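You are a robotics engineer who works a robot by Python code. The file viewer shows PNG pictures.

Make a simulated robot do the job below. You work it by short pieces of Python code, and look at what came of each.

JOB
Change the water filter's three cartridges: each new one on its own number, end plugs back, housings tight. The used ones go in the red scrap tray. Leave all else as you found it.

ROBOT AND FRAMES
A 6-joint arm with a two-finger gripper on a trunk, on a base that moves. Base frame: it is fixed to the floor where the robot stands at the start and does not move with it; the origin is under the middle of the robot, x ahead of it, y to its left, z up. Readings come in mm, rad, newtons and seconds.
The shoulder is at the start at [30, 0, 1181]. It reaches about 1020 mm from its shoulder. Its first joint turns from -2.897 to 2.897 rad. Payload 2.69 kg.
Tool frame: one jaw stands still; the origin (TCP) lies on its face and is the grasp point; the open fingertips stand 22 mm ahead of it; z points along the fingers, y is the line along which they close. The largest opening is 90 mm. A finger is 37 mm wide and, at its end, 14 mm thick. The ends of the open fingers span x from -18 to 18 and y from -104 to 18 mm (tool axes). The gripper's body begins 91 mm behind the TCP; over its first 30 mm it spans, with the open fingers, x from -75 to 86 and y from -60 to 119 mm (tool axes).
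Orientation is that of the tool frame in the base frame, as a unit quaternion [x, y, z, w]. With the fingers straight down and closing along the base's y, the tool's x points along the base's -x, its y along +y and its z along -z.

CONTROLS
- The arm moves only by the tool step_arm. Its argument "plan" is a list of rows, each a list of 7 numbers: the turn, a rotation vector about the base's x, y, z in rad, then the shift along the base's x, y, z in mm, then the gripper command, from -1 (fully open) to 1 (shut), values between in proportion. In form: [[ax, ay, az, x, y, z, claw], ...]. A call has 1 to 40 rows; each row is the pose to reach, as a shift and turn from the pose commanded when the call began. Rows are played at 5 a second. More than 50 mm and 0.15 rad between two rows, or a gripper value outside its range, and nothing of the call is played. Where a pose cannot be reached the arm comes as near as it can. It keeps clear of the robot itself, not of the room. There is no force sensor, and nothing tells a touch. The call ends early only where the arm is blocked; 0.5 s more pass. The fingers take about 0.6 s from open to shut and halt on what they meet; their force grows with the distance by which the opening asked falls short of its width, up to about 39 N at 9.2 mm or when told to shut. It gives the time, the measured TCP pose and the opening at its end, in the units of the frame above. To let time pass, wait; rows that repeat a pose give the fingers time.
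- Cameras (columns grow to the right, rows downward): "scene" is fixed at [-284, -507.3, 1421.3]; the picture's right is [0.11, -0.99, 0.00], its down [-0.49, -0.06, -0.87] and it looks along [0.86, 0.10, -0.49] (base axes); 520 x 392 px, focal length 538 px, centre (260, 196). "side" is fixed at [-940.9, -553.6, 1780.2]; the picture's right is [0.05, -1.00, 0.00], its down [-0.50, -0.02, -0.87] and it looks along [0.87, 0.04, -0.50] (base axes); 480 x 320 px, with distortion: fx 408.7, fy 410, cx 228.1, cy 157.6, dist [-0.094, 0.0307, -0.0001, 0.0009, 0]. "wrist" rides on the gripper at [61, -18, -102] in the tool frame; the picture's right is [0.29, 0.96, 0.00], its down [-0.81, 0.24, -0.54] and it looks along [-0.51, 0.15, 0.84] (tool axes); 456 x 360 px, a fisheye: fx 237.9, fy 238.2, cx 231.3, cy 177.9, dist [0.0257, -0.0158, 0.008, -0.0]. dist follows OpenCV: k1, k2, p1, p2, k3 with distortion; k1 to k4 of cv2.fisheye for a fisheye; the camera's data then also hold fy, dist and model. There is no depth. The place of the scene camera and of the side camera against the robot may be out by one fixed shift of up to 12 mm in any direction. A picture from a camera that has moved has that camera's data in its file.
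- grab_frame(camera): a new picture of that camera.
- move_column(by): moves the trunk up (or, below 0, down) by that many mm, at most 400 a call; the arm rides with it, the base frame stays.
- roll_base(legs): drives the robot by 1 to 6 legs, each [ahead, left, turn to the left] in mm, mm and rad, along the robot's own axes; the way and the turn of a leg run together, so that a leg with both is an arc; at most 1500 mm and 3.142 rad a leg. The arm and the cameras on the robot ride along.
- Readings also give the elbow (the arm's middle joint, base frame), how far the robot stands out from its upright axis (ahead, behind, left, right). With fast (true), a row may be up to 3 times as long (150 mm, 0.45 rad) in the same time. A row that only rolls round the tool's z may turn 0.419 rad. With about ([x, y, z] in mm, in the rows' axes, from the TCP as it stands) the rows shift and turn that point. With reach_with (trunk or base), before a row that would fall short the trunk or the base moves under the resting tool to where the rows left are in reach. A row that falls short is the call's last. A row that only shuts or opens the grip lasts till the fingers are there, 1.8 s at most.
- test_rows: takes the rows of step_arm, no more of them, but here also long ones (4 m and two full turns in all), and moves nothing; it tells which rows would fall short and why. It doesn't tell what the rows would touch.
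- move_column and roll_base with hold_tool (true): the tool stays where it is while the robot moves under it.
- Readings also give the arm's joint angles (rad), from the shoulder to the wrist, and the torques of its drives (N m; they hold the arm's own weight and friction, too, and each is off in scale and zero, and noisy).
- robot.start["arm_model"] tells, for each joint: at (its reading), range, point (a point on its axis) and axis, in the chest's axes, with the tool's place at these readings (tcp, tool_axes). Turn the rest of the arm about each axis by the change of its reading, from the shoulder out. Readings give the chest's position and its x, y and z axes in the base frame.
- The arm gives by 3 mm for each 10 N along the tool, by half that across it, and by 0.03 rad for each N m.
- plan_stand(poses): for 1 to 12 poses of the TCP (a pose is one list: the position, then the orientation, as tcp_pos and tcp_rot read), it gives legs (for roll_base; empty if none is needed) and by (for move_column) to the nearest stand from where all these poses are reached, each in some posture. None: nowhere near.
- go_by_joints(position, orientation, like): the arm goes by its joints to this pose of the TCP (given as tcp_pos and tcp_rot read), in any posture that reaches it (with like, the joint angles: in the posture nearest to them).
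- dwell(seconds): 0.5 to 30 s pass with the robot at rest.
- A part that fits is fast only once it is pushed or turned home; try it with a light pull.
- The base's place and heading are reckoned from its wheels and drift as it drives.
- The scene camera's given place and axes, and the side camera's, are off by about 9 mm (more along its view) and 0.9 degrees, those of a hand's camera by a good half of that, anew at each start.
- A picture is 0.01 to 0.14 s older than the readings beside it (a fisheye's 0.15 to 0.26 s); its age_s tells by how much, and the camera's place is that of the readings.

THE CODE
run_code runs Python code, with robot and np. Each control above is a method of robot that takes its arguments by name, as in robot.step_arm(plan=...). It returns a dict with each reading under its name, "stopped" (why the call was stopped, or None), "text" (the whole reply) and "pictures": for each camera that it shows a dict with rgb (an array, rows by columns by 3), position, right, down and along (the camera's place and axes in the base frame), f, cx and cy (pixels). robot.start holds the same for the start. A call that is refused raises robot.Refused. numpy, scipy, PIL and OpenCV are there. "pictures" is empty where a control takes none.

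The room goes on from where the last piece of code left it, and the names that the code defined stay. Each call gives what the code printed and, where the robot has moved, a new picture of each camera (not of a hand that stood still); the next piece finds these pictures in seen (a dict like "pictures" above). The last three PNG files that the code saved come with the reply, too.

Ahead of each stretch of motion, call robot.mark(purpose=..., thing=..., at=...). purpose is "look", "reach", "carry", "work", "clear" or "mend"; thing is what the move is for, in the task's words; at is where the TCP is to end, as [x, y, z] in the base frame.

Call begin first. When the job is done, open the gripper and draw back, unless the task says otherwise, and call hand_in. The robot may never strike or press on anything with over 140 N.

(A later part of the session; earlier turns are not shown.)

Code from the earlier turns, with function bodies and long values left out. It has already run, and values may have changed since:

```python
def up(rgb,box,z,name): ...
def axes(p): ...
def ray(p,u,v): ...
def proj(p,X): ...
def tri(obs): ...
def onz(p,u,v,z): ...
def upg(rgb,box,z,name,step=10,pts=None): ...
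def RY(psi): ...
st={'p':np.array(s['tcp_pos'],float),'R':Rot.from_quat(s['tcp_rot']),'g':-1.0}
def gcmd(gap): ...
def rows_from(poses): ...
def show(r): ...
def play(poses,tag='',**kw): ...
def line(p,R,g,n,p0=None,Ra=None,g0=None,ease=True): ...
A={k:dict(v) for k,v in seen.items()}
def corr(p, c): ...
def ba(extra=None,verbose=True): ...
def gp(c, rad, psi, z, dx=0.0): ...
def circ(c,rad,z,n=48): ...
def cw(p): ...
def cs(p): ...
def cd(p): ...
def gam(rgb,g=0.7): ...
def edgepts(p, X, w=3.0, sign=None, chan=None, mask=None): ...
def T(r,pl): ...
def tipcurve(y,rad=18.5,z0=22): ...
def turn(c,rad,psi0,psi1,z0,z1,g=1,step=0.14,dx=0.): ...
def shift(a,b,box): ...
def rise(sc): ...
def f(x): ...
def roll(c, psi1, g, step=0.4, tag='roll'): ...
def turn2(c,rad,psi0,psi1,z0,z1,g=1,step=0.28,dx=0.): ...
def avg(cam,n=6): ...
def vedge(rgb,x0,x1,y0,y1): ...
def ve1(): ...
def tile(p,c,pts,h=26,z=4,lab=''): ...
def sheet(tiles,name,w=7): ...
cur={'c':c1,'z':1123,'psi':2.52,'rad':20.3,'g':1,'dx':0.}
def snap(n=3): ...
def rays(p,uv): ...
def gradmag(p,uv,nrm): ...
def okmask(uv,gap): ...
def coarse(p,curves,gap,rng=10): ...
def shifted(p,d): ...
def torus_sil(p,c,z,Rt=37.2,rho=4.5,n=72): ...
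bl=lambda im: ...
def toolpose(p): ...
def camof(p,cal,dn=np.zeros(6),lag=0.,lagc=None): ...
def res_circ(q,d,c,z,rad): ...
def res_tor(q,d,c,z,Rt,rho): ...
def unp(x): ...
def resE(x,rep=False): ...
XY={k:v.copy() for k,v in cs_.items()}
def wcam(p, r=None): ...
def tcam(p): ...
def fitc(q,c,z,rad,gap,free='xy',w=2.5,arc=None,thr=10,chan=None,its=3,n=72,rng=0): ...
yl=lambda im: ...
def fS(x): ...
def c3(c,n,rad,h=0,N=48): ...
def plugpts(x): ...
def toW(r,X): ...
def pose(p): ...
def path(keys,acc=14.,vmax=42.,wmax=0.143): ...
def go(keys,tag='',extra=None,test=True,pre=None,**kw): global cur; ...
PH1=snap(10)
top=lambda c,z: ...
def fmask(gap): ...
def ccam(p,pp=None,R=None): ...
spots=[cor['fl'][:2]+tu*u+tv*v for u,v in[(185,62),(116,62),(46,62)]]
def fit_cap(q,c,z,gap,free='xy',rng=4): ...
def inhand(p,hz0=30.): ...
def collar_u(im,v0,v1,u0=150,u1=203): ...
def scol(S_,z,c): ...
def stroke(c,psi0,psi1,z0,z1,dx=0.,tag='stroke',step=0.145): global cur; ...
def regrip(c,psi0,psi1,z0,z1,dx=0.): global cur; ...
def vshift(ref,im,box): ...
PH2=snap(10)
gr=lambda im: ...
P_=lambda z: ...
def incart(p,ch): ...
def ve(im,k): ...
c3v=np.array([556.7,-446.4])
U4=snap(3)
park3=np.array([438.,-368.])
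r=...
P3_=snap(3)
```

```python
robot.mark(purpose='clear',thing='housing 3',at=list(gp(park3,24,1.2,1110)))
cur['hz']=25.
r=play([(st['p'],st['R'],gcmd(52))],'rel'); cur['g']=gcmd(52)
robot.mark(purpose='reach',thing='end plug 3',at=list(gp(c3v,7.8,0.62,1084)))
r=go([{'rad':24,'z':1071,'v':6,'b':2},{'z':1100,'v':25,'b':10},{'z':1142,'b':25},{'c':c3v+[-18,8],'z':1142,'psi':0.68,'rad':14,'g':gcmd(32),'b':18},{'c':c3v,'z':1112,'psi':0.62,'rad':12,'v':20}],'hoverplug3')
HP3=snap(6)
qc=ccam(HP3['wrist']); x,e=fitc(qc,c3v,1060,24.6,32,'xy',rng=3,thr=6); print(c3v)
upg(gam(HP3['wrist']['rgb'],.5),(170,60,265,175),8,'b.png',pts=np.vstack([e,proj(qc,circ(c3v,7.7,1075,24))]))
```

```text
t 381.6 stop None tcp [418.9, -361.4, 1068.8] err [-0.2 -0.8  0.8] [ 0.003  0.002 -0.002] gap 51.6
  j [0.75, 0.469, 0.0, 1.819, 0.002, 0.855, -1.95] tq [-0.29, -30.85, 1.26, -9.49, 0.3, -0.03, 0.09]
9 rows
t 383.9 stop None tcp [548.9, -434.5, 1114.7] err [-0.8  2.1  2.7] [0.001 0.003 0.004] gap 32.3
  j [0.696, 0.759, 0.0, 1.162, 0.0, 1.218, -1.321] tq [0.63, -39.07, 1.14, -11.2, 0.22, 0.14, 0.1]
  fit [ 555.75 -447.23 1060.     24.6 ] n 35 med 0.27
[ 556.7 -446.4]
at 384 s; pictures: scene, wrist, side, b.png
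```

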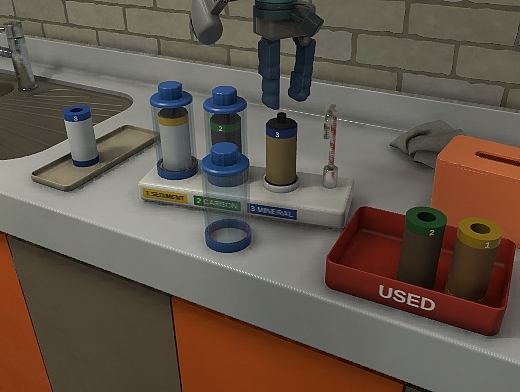

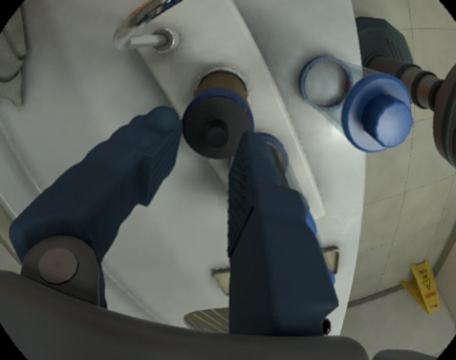

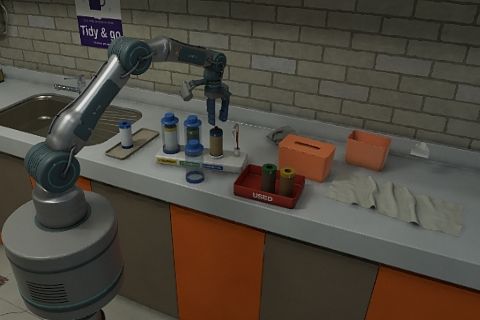

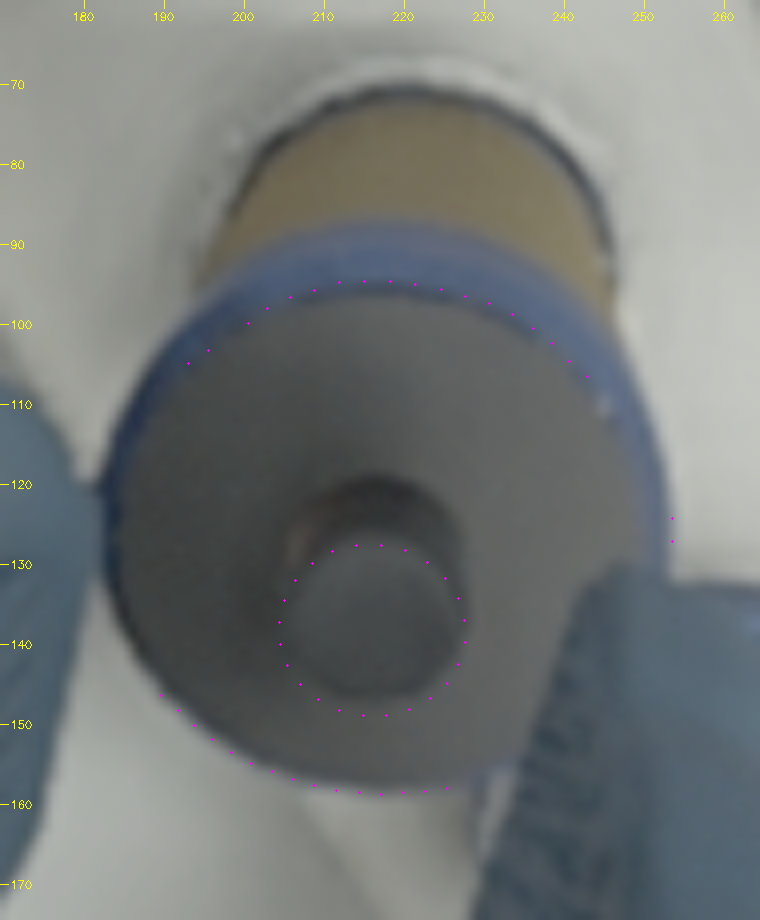

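```python
r=go([{'c':c3v+[-.4,-.2],'z':1092,'rad':10,'g':gcmd(26),'v':14,'b':3},{'z':1084,'rad':8.3,'v':6,'b':1},{'z':1082.7,'rad':7.5,'g':gcmd(20),'v':3}],'plug3',extra=[1])
assert 11<r['finger_gap']<17
cb=np.array([685.8,-24.0])
robot.mark(purpose='carry',thing='end plug 3',at=list(gp(cb,7.8,0.4,1043)))
r=go([{'z':1100,'v':7,'b':2},{'z':1170,'b':22},{'c':(650,-170),'z':1165,'psi':.5,'tl':.04,'b':60},{'c':cb+[-3,-12],'z':1095,'psi':0.4,'tl':.09,'rad':8,'b':25},{'c':cb,'z':1063,'v':18}],'plughover3')
PH3=snap(10); qc=ccam(PH3['wrist'])
bu=lambda im:im[...,0]*1.0
x2,e2=fitc(qc,cb,1016.3-13.5,27.2,13.6,'xy',arc=lambda a,e:e[:,1]<110,thr=6,n=120,w=3.2,chan=bu); print(x2[:2]-cb)
upg(gam(PH3['scene']['rgb'],.55),(45,70,110,130),13,'a.png',5)
upg(gam(PH3['wrist']['rgb'],.5),(160,65,280,195),8,'b.png',pts=np.vstack([e2,proj(qc,circ(x2,27.2,1016.3))]))
upg(np.hstack([gam(x['wrist']['rgb'],.5)[95:195,185:265] for x in (PH1,PH2,PH3)]),(0,0,240,100),6,'c.png')
```

```text
5 rows
t 385.4 stop None tcp [550.0, -439.6, 1085.7] err [-1.9  0.9  3. ] [ 0.009 -0.003  0.006] gap 13.8
  j [0.703, 0.794, 0.0, 1.178, 0.009, 1.168, -1.332] tq [0.96, -36.54, 1.11, -10.78, 0.23, 0.18, 0.08]
18 rows
t 390.1 stop None tcp [683.0, -20.0, 1065.4] err [-0.6 -1.3  1.8] [ 0.001 -0.004  0.001] gap 13.8
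  j [0.059, 0.759, 0.0, 1.306, 0.091, 1.112, -0.504] tq [0.65, -38.13, 0.89, -10.75, 0.39, 0.31, 0.03]
  fit [ 686.13  -23.14 1002.8    27.2 ] n 35 med 0.16
[0.33139401 0.85772037]
at 390 s; pictures: scene, wrist, side, a.png, b.png, c.png
```

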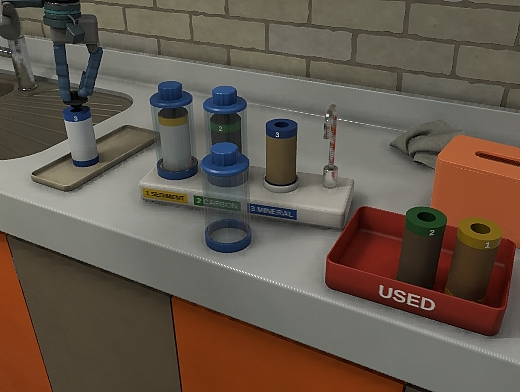

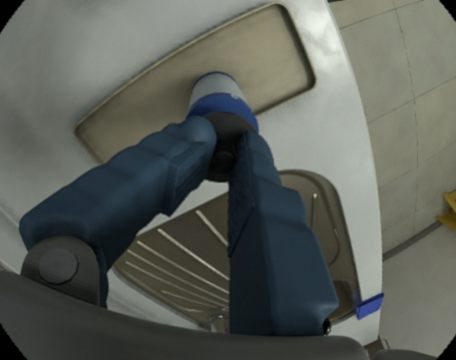

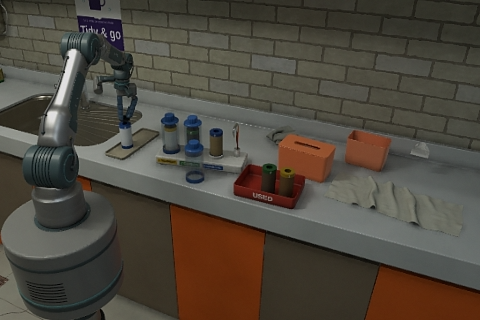

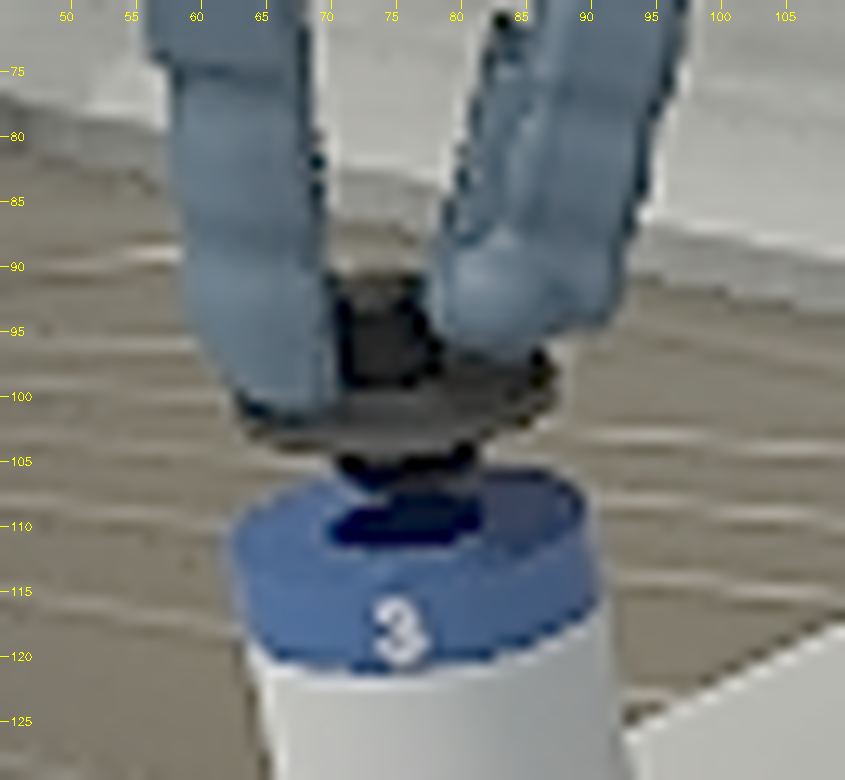

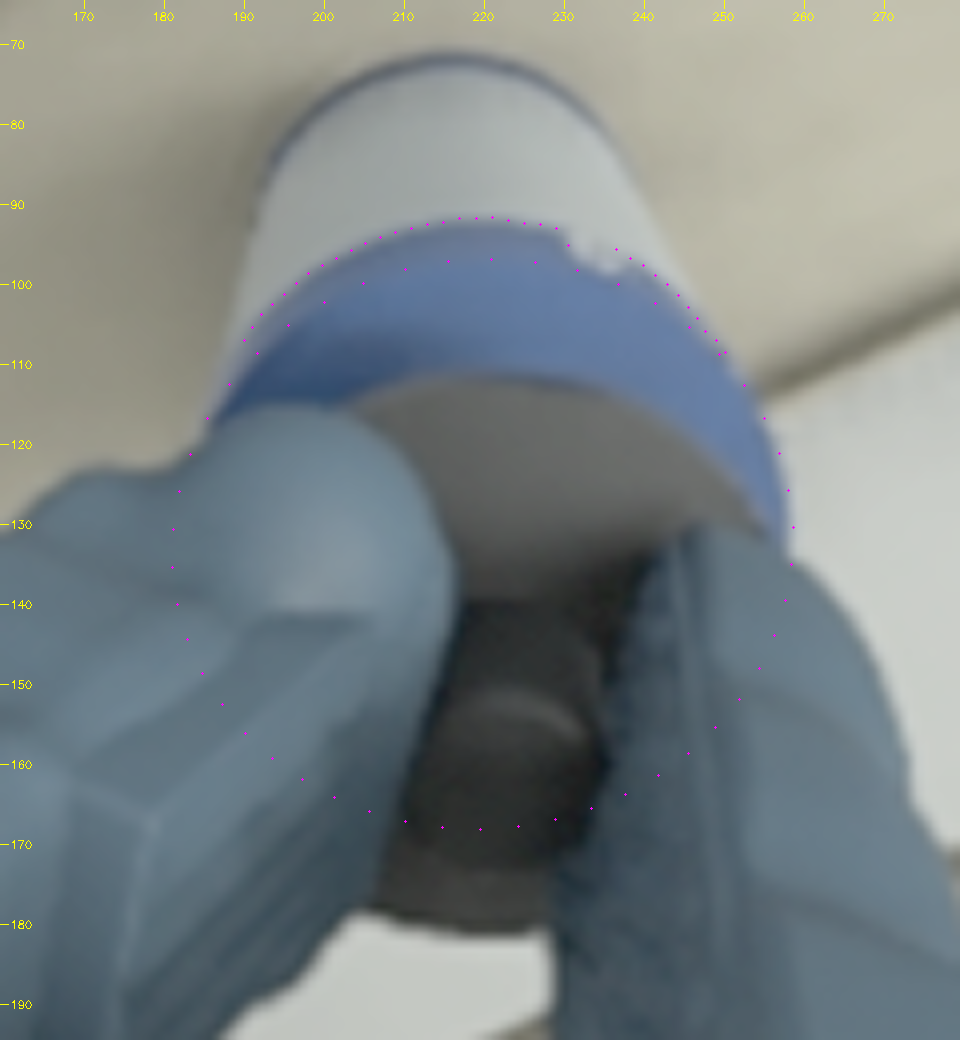

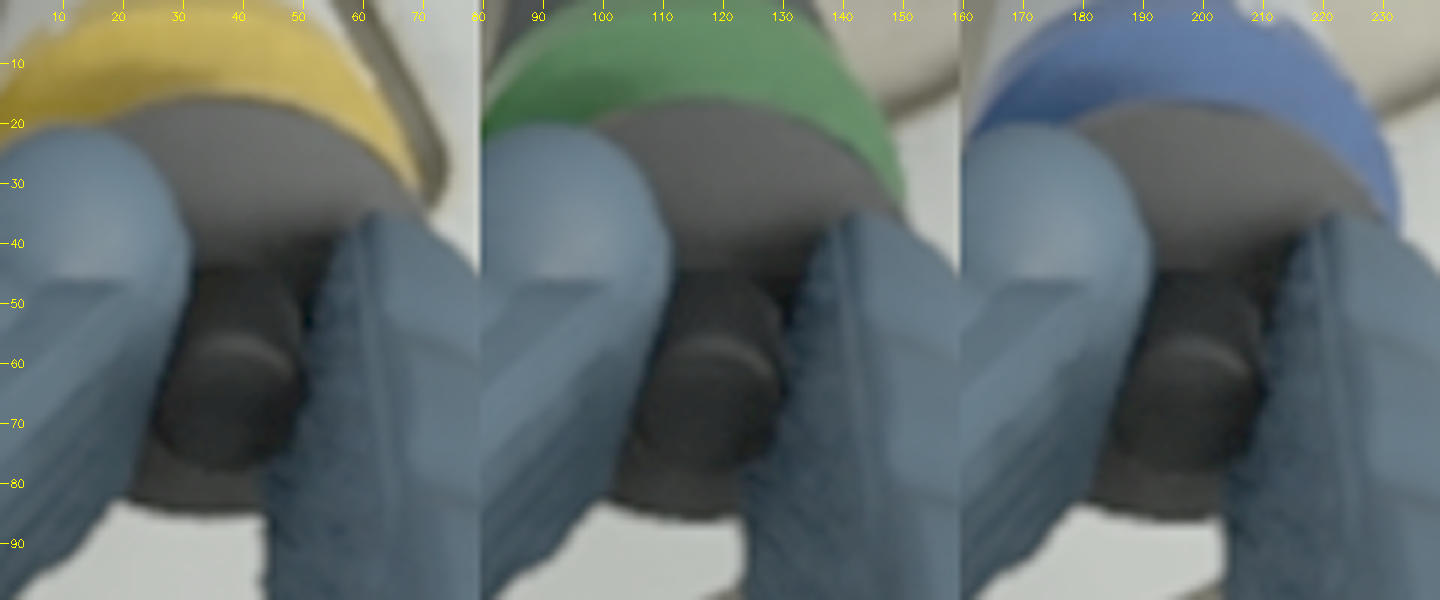

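```python
cb2=cb+[.2,.6]
r=go([{'c':cb2,'dx':-.4,'z':1060,'v':4,'b':1},{'z':1046,'v':5,'b':1},{'z':1042,'v':3}],'plugin3')
PI3=snap(8)
upg(gam(PI3['scene']['rgb'],.55),(45,75,110,135),13,'a.png',5)
```

```text
5 rows
t 391.3 stop None tcp [683.1, -17.9, 1045.7] err [-0.3  0.4  3.1] [-0.003 -0.007  0.001] gap 13.3
  j [0.056, 0.782, 0.0, 1.318, 0.089, 1.075, -0.501] tq [-0.46, -34.77, 0.53, -9.21, 0.63, -0.03, 0.03]
at 391 s; pictures: scene, wrist, side, a.png
```

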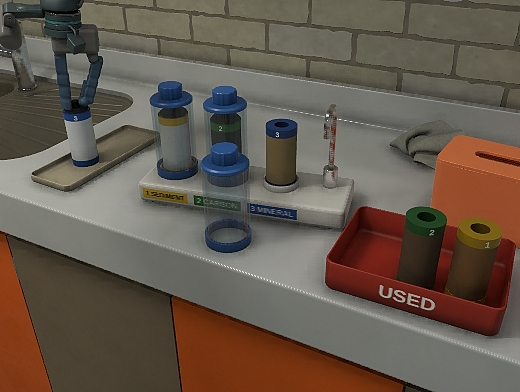

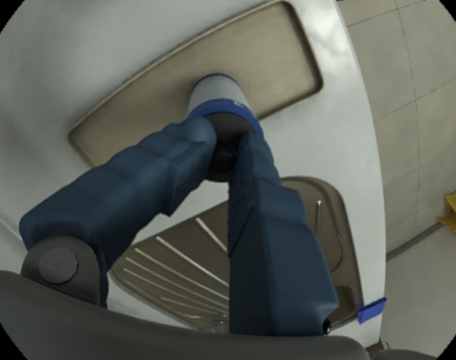

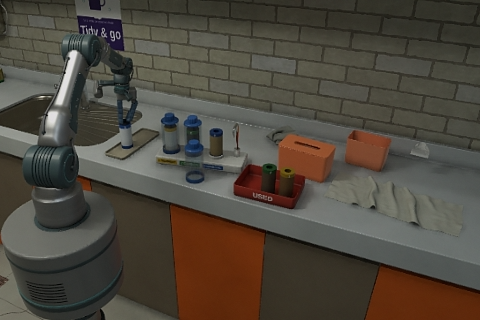

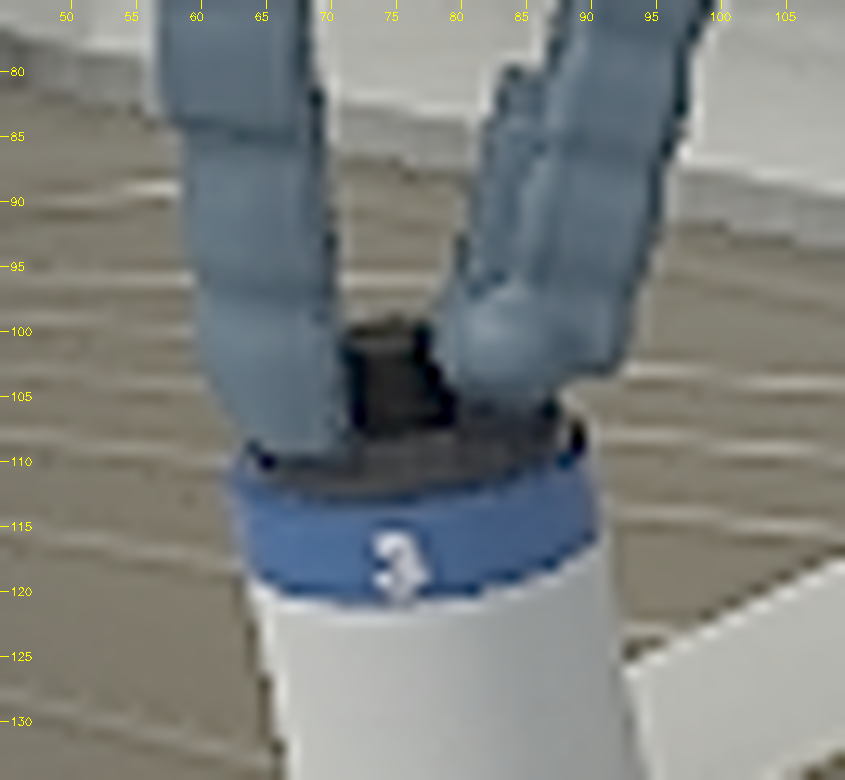

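```python
robot.mark(purpose='clear',thing='end plug 3',at=list(gp(cb2,11,0.4,1075)))
P_=lambda z:pose([*cb2,z,.4,8,0,-.4,.09,0,25])[0]
r=play([(P_(1043),st['R'],gcmd(25)),(P_(1044),st['R'],gcmd(25))],'open'); cur['z']=1044; cur['g']=gcmd(25)
robot.mark(purpose='reach',thing='used cartridge 3',at=list(gp(c3v,27,0.62,1046)))
r=go([{'z':1051,'rad':9.5,'v':7,'b':2},{'z':1100,'rad':12,'b':22},{'c':(660,-130),'z':1160,'psi':.5,'tl':.04,'dx':0,'rad':18,'g':gcmd(40),'b':45},{'c':c3v,'z':1158,'psi':.62,'tl':0,'rad':30.5,'g':gcmd(63),'b':16},{'z':1092,'v':22}],'hoverold3')
HO3=snap(4)
qc=ccam(HO3['wrist']); x,e=fitc(qc,c3v,1058.5,11.9,63,'xy',rng=3); print(c3v)
upg(gam(HO3['scene']['rgb'],.6),(45,60,350,200),4,'a.png')
```

```text
t 392.4 stop None tcp [682.6, -18.3, 1047.1] err [-0.8 -0.   2.5] [ 0.003 -0.003  0.001] gap 25.0
  j [0.059, 0.782, 0.0, 1.318, 0.094, 1.077, -0.508] tq [1.23, -38.31, 0.46, -10.02, 0.35, 0.12, -0.02]
18 rows
t 397.1 stop None tcp [539.0, -420.5, 1092.7] err [0.  1.1 0.7] [0.007 0.004 0.002] gap 62.7
  j [0.693, 0.731, 0.0, 1.274, 0.003, 1.138, -1.318] tq [1.12, -37.99, 1.22, -11.14, 0.29, 0.15, 0.02]
  fit [ 555.59 -445.35 1058.5    11.9 ] n 72 med 0.21
[ 556.7 -446.4]
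at 397 s; pictures: scene, wrist, side, a.png
```

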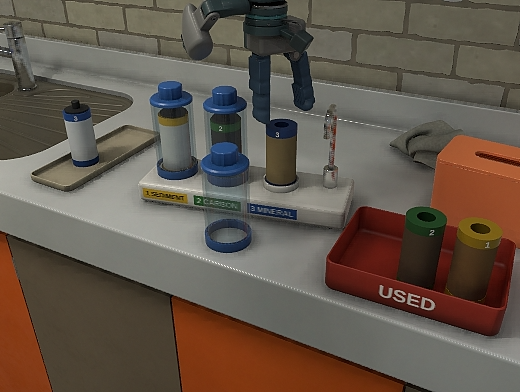

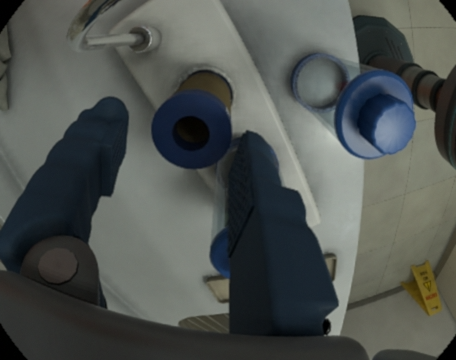

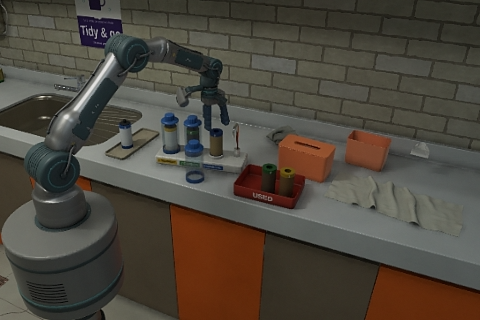

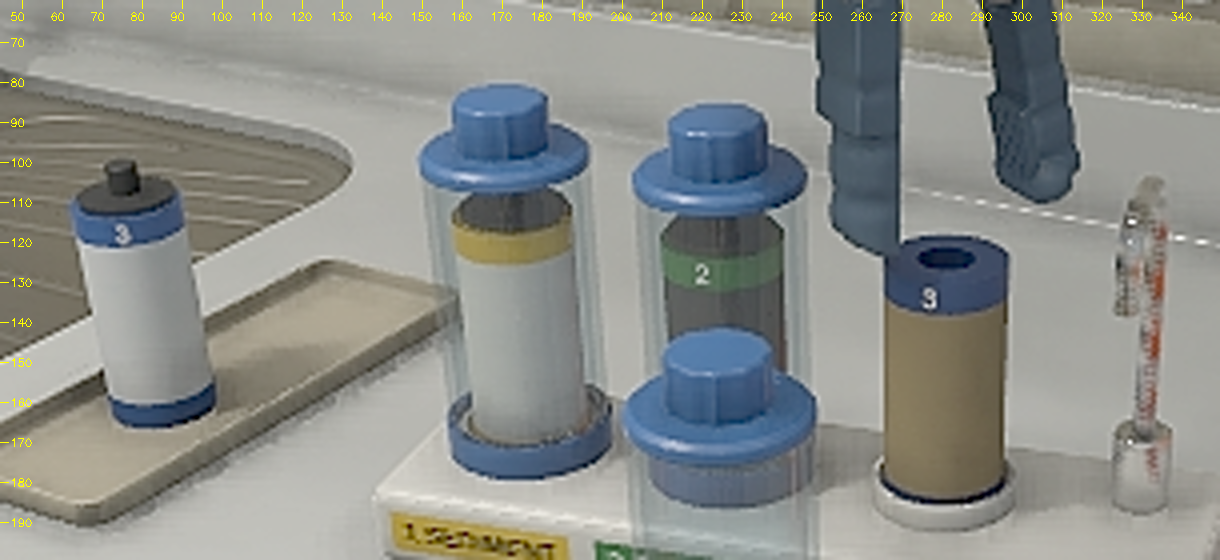

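```python
c3c=c3v+[-.5,.5]
r=go([{'c':c3c,'z':1050,'rad':30,'v':16,'b':2},{'z':1046,'rad':27,'g':gcmd(60),'v':4}],'gripold3',extra=[1])
GO3=snap(4); assert 50<r['finger_gap']<56
sp=spots[2]
robot.mark(purpose='carry',thing='used cartridge 3',at=list(gp(sp,27,0.95,1006)))
r=go([{'z':1066,'v':9,'b':2},{'z':1240,'b':22},{'c':(430,-535),'z':1235,'psi':.85,'b':30},{'c':sp,'z':1165,'psi':.95,'b':35},{'z':1022,'v':28},{'z':1006,'v':6}],'totray3')
```

```text
6 rows
t 399.1 stop None tcp [541.3, -423.6, 1046.3] err [0.8 0.3 0.3] [0.006 0.002 0.004] gap 52.9
  j [0.693, 0.784, 0.0, 1.311, 0.003, 1.047, -1.318] tq [0.77, -39.55, 1.47, -10.57, 0.17, 0.22, 0.02]
22 rows
t 403.8 stop None tcp [351.9, -576.7, 1008.3] err [-0.5  1.4  2.3] [0.007 0.004 0.001] gap 52.9
  j [1.063, 0.829, 0.0, 1.337, 0.002, 0.979, -2.016] tq [0.49, -40.42, 1.02, -10.85, 0.29, -0.09, 0.05]
at 404 s; pictures: scene, wrist, side
```

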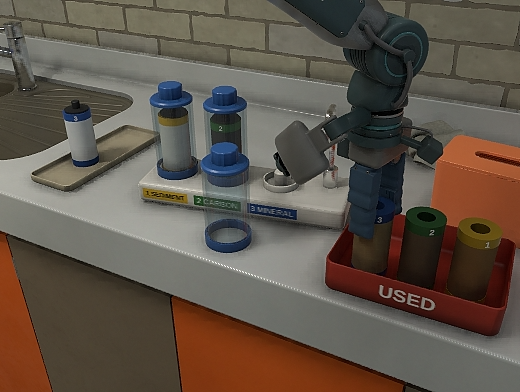

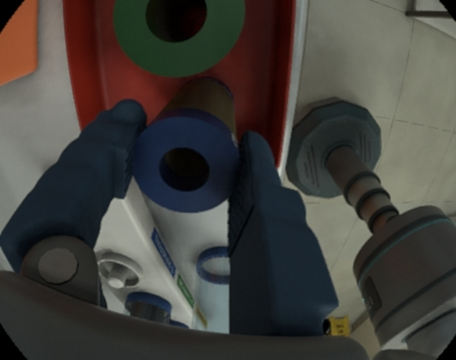

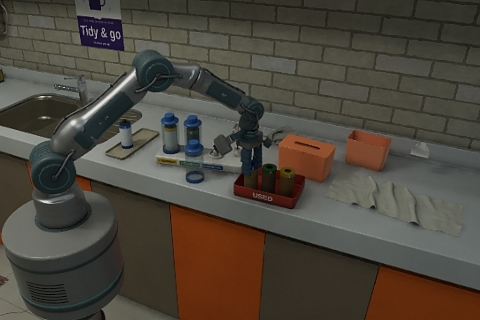

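```python
robot.mark(purpose='clear',thing='used cartridge 3',at=list(gp(sp,30.5,0.95,1060)))
r=play([(st['p']+[0,0,.5],st['R'],gcmd(63))],'rel'); cur['g']=gcmd(63); cur['z']=1006.5
robot.mark(purpose='reach',thing='new cartridge 3',at=list(gp(cb2,27,0.4,1006)))
r=go([{'z':1011,'rad':30.5,'v':5,'b':2},{'z':1120,'b':20,'v':28},{'c':(400,-545),'z':1168,'b':25},{'c':(640,-110),'z':1165,'psi':.5,'b':50},{'c':cb2,'z':1090,'psi':.4,'b':30},{'z':1045,'v':18}],'hovernew3')
HN3=snap(4); qc=ccam(HN3['wrist'])
x2,e2=fitc(qc,cb2,1016.3-13.5,27.2,63,'xy',arc=lambda a,e:e[:,1]<112,thr=6,n=120,w=3.2,chan=bu); print(x2[:2]-cb2)
upg(gam(HN3['wrist']['rgb'],.5),(130,60,260,190),7,'b.png',pts=np.vstack([e2,proj(qc,circ(x2,27.2,1016.3))]))
```

```text
t 404.4 stop None tcp [351.2, -576.3, 1008.0] err [-1.2  1.8  1.5] [0.007 0.004 0.001] gap 62.4
  j [1.063, 0.827, 0.0, 1.34, 0.002, 0.977, -2.014] tq [0.83, -39.42, 0.55, -10.15, 0.3, 0.04, 0.07]
25 rows
t 410.5 stop None tcp [673.7, 5.4, 1046.7] err [-0.4  0.7  1.7] [0.    0.    0.005] gap 62.8
  j [-0.009, 0.738, 0.0, 1.398, 0.0, 1.0, -0.398] tq [0.28, -37.36, 0.9, -11.03, 0.29, 0.21, 0.02]
  fit [ 684.82  -24.44 1002.8    27.2 ] n 38 med 0.15
[-1.17722238 -1.04071975]
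at 411 s; pictures: scene, wrist, side, b.png
```

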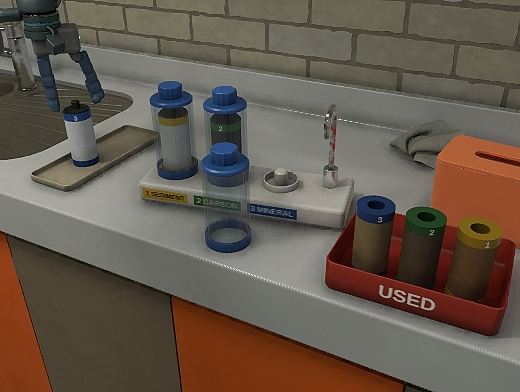

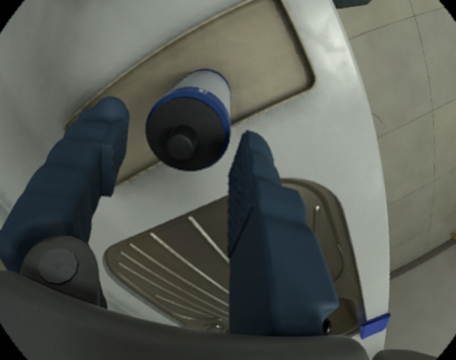

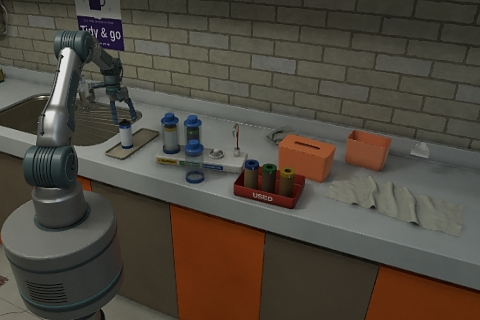

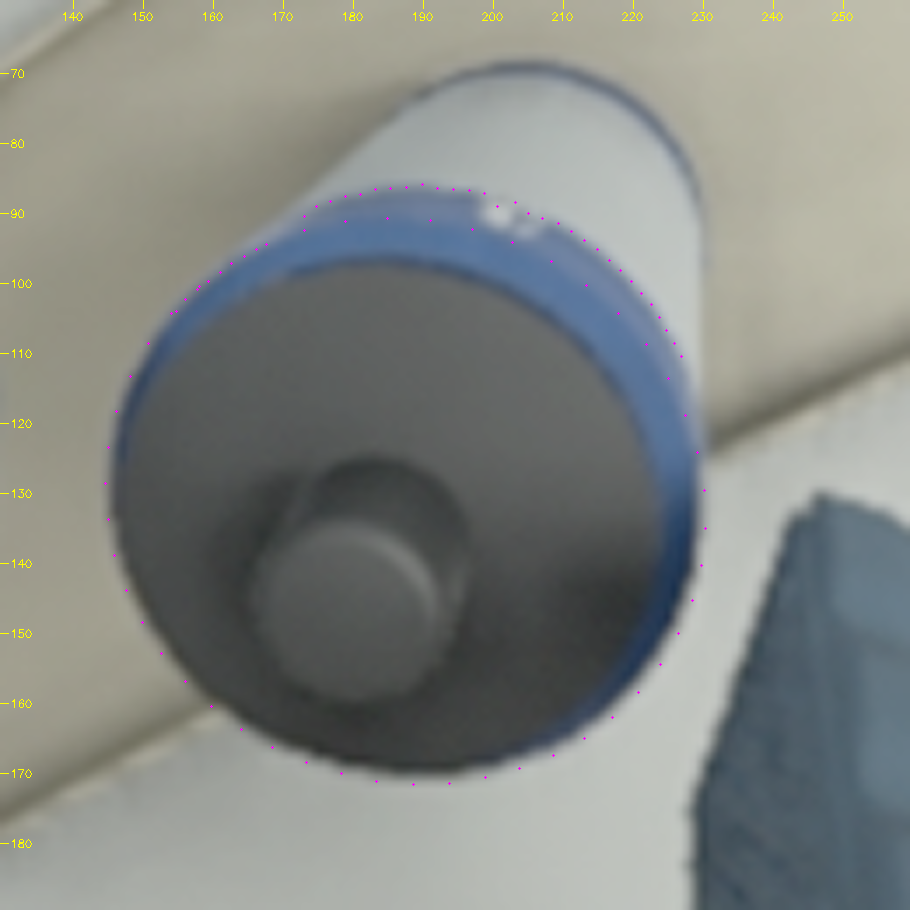

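```python
cbn=np.array([684.9,-24.4])
r=go([{'c':cbn,'z':1010,'rad':30,'v':16,'b':2},{'z':1006,'rad':27,'g':gcmd(60),'v':4}],'gripnew3',extra=[1])
GN3=snap(2); assert 50<r['finger_gap']<56
robot.mark(purpose='carry',thing='new cartridge 3',at=list(gp(c3c,27,0.62,1046)))
cur['hz']=0.
r=go([{'z':1030,'v':14,'b':4},{'z':1120,'b':50},{'c':(655,-125),'z':1242,'psi':.5,'b':55},{'c':c3c,'z':1242,'psi':.62,'b':25},{'z':1110,'v':30,'b':4},{'z':1083,'v':12}],'newhover3')
NH3=snap(8)
upg(gam(NH3['scene']['rgb'],.6),(245,130,315,200),12,'a.png',5)
upg(np.hstack([gam(x['wrist']['rgb'],.6)[55:225,125:250] for x in (GO3,NH3)]),(0,0,250,170),5,'b.png')
```

```text
5 rows
t 412.9 stop None tcp [674.2, 1.2, 1006.6] err [-0.2  0.7  0.6] [-0.004 -0.001  0.009] gap 54.2
  j [-0.002, 0.787, 0.0, 1.424, -0.003, 0.927, -0.403] tq [0.8, -37.98, 0.85, -10.28, 0.25, 0.11, 0.08]
24 rows
t 418.9 stop None tcp [540.2, -422.5, 1082.5] err [-0.3  1.4 -0.5] [ 0.001 -0.002  0.006] gap 54.2
  j [0.695, 0.744, 0.0, 1.281, 0.002, 1.114, -1.321] tq [0.57, -40.19, 0.76, -11.01, 0.3, 0.02, 0.06]
at 419 s; pictures: scene, wrist, side, a.png, b.png
```

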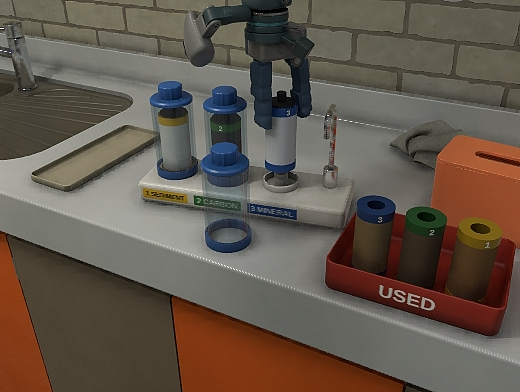

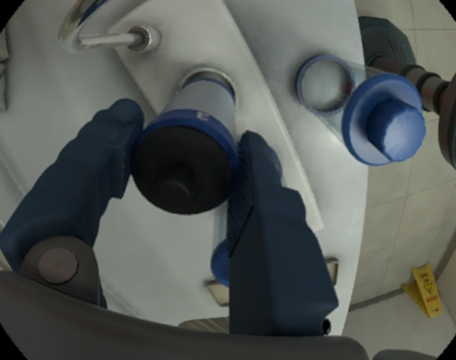

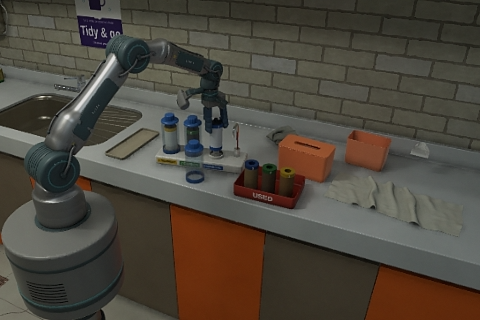

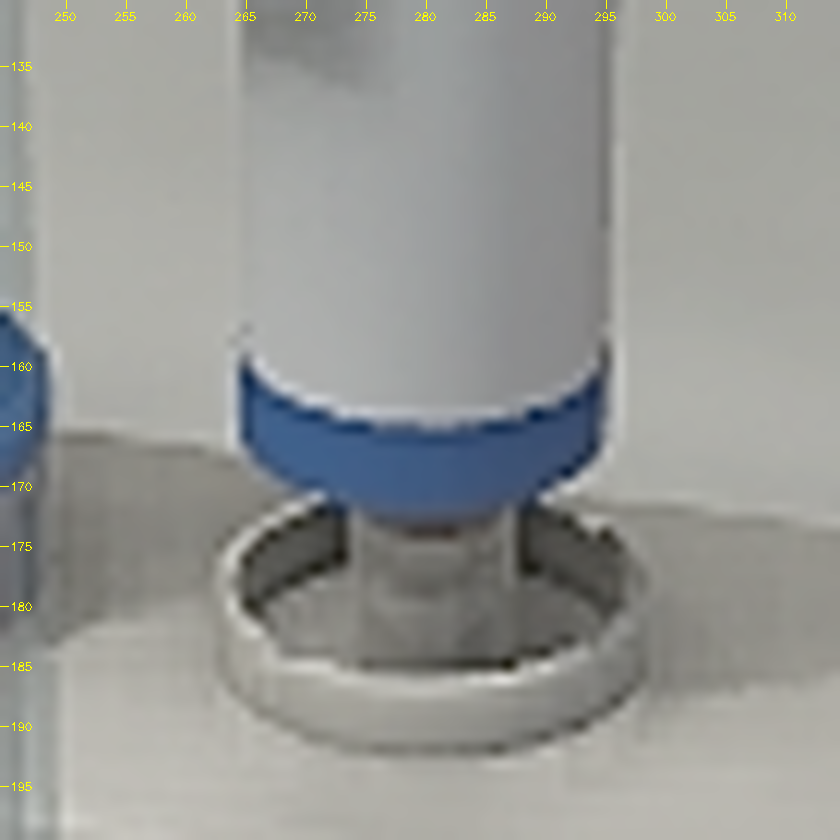

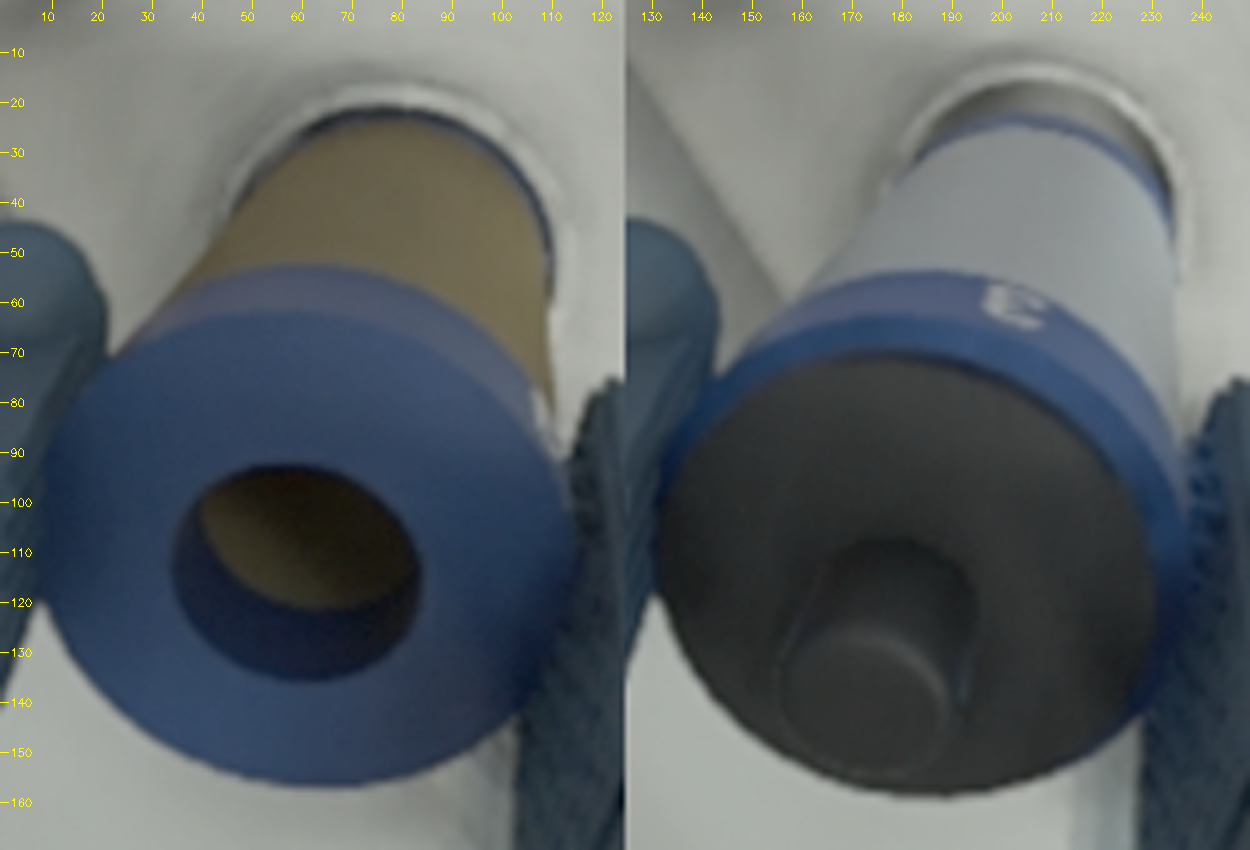

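```python
r=go([{'c':c3c+[0,-.7],'z':1077,'dx':-.7,'rad':27.8,'tl':-.008,'v':5,'b':1},{'z':1052,'v':8,'b':1},{'z':1042.3,'v':4}],'newin3')
NI3=snap(6)
upg(np.hstack([gam(x['scene']['rgb'],.6)[100:198,252:312] for x in (GO3,NI3)]),(0,0,120,98),10,'a.png',5)
```

```text
7 rows
t 420.7 stop None tcp [539.4, -423.2, 1045.8] err [-0.1  1.2  3.7] [ 0.001 -0.01   0.008] gap 54.2
  j [0.696, 0.777, 0.0, 1.328, 0.005, 1.021, -1.325] tq [1.22, -34.79, 0.82, -9.02, 0.07, 0.32, 0.04]
at 421 s; pictures: scene, wrist, side, a.png
```

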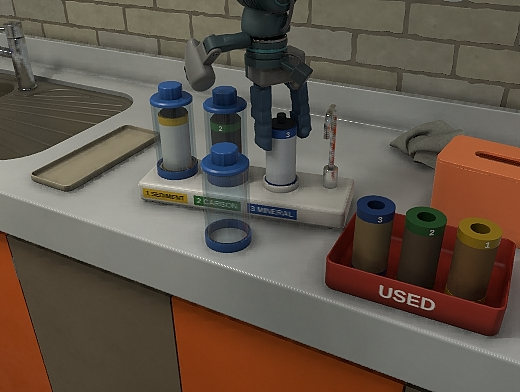

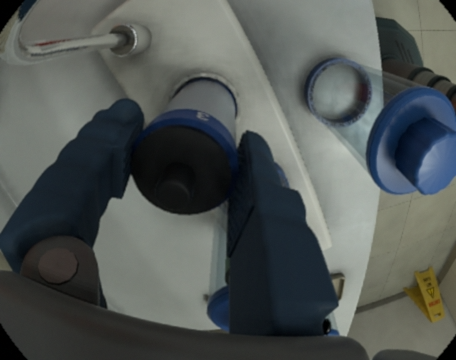

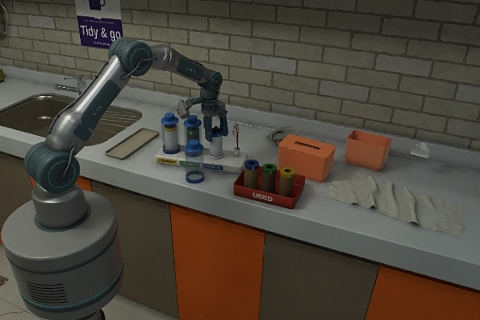

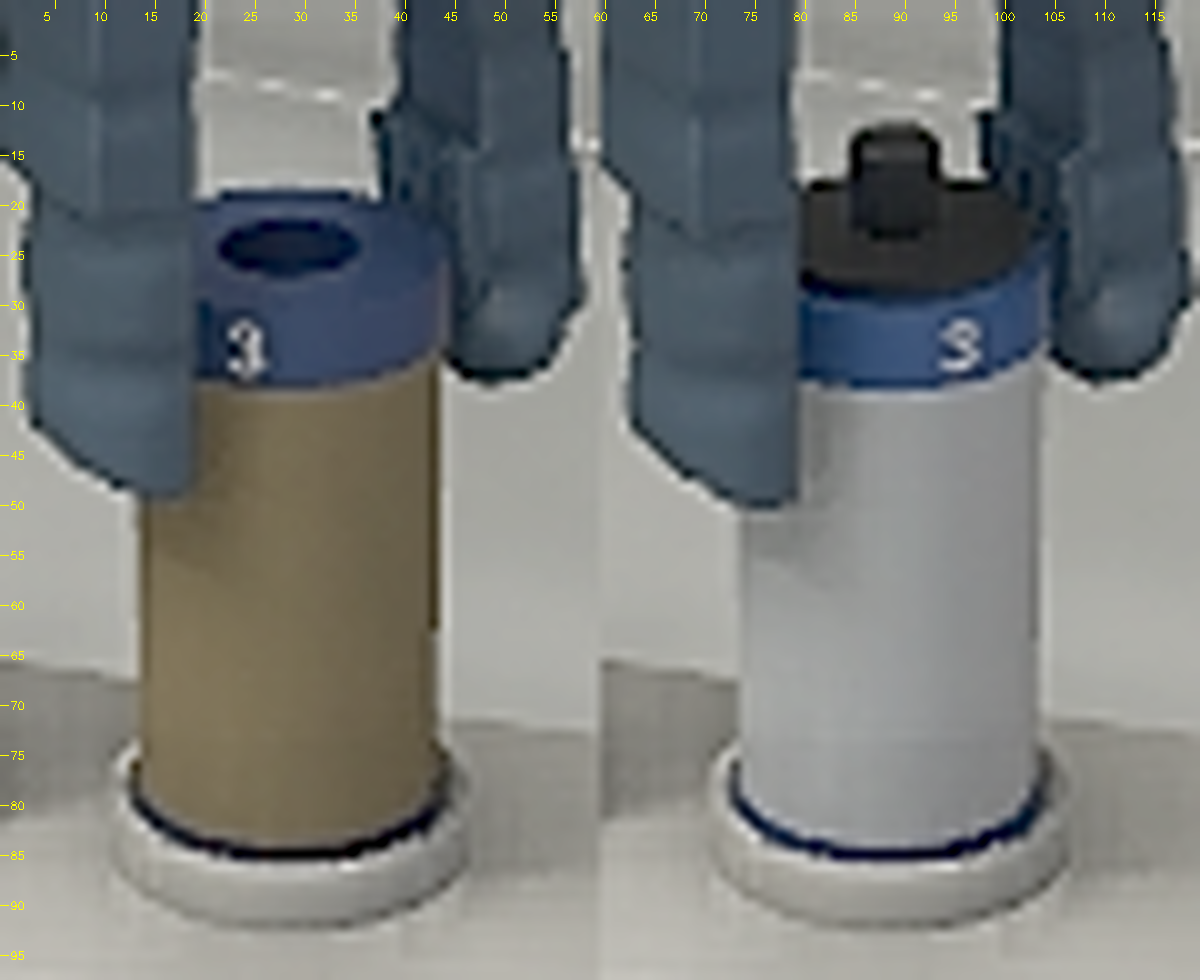

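```python
robot.mark(purpose='clear',thing='new cartridge 3',at=list(gp(c3c,30.5,0.62,1110)))
r=go([{'z':1045,'v':3}],'rel',extra=[gcmd(64)])
robot.mark(purpose='reach',thing='housing 3',at=list(gp(park3,20.3,1.2,1069)))
r=go([{'z':1049,'rad':31,'tl':0,'dx':0,'v':5,'b':2},{'z':1150,'b':16,'v':32},{'c':park3,'z':1142,'psi':1.2,'rad':24.5,'g':gcmd(54),'b':18},{'z':1100,'v':16}],'hoverH3')
HH=snap(8); qc=ccam(HH['wrist']); x,e=fit_cap(qc,park3,1038.5,54); ph=x[:2].copy()
upg(np.hstack([gam(x['scene']['rgb'],.6)[100:198,252:312] for x in (P3_,HH)]),(0,0,120,98),10,'a.png',5)
```

```text
2 rows
t 421.4 stop None tcp [539.6, -423.7, 1045.9] err [0.1 0.7 1.1] [0.    0.005 0.004] gap 64.6
  j [0.695, 0.782, 0.0, 1.318, -0.002, 1.037, -1.319] tq [0.66, -39.7, 0.53, -10.3, 0.21, 0.09, 0.01]
12 rows
t 424.3 stop None tcp [415.3, -358.0, 1102.3] err [0.1 1.1 2.3] [0.004 0.001 0.004] gap 54.3
  j [0.75, 0.417, 0.0, 1.801, 0.003, 0.925, -1.957] tq [0.57, -27.98, 0.8, -9.9, 0.35, 0.16, -0.08]
  cap [ 436.64 -370.07 1038.5 ] n 79 med 0.41
at 424 s; pictures: scene, wrist, side, a.png
```

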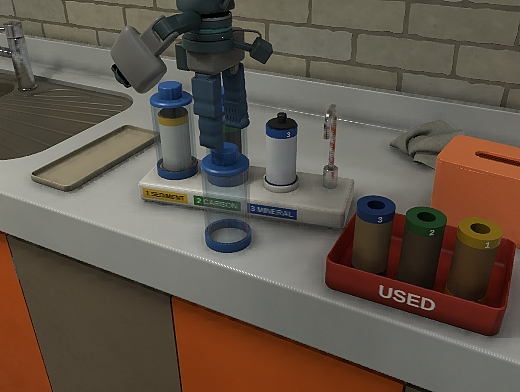

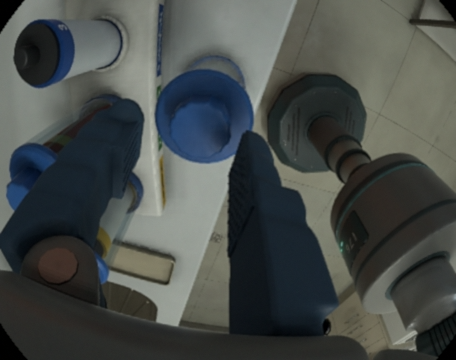

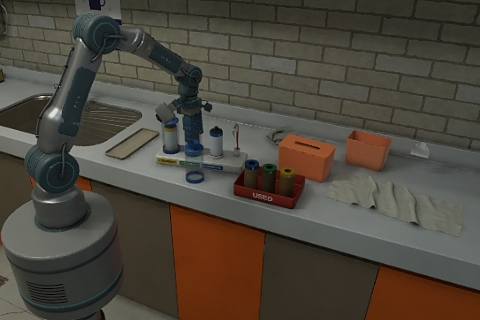

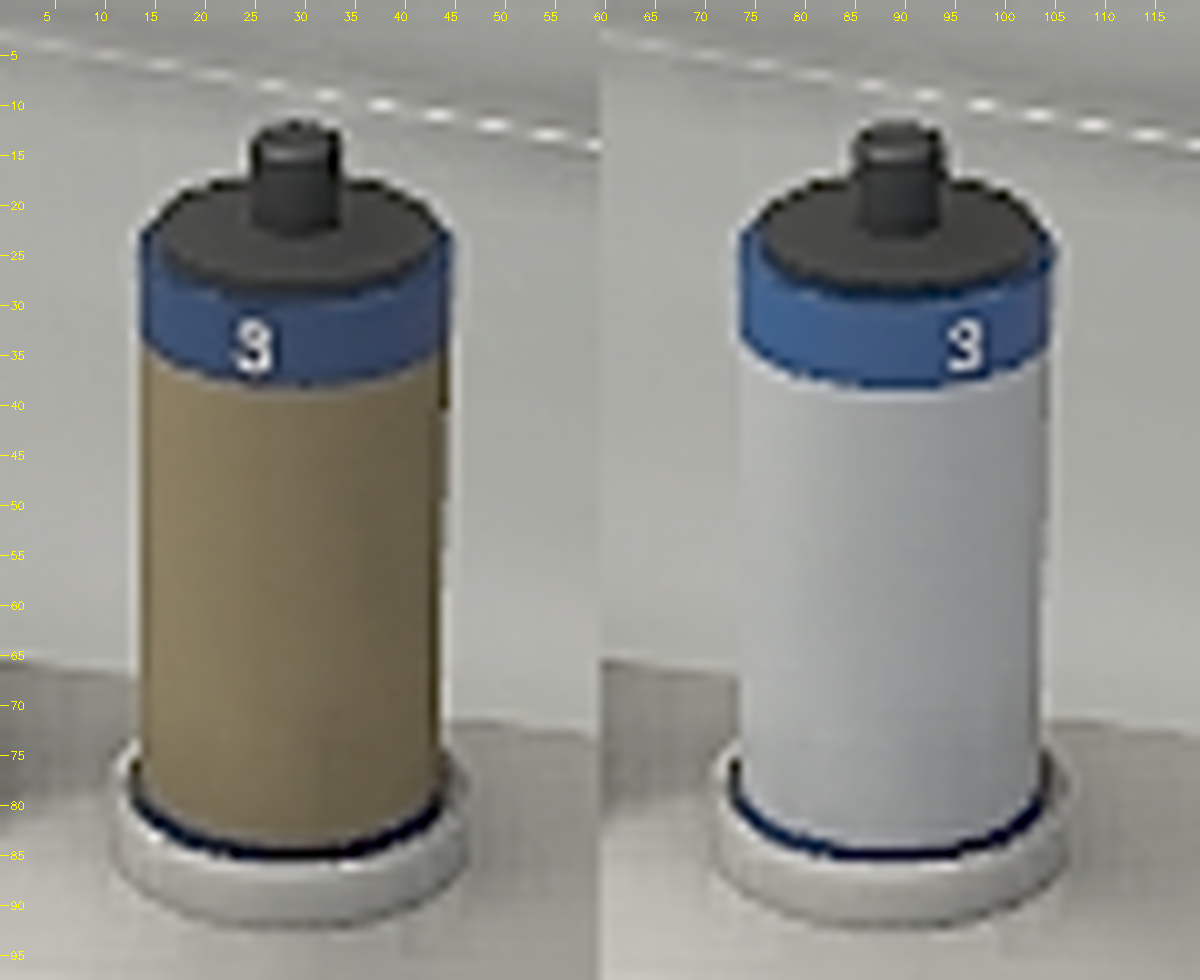

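```python
ph=ph*.75+park3*.25
r=go([{'c':ph,'z':1072,'rad':23,'v':14,'b':2},{'z':1068.6,'rad':20.3,'g':gcmd(45),'v':4}],'gripH3',extra=[1])
assert 38<r['finger_gap']<42
robot.mark(purpose='carry',thing='housing 3',at=list(gp(c3v,20.3,1.95,1119)))
r=go([{'z':1090,'v':14,'b':4},{'z':1215,'psi':1.4,'b':30},{'c':(470,-395),'z':1280,'psi':1.65,'b':30},{'c':c3v,'z':1280,'psi':1.95,'b':14},{'z':1240,'v':14}],'overH3')
OH3=snap(6); x,x2,e=inhand(OH3['wrist'])
upg(gam(OH3['scene']['rgb'],.6),(245,70,320,150),12,'a.png',5)
```

```text
5 rows
t 426.2 stop None tcp [417.6, -360.9, 1070.3] err [-0.5  1.3  1.7] [0.007 0.005 0.004] gap 39.8
  j [0.752, 0.469, 0.0, 1.812, 0.003, 0.864, -1.958] tq [1.16, -29.69, 1.04, -9.12, 0.18, 0.27, 0.09]
13 rows
t 429.4 stop None tcp [537.0, -452.7, 1240.4] err [-0.8  1.2  0.4] [0.007 0.003 0.005] gap 39.8
  j [0.731, 0.731, 0.0, 0.878, 0.003, 1.536, -2.686] tq [1.18, -40.55, 0.6, -12.7, 0.3, 0.24, 0.14]
  cap [  1.17 -20.13 -31.74] n 45 med 0.18
  fit [   0.54  -22.37 -170.14   38.3 ] n 53 med 0.2
at 429 s; pictures: scene, wrist, side, a.png
```

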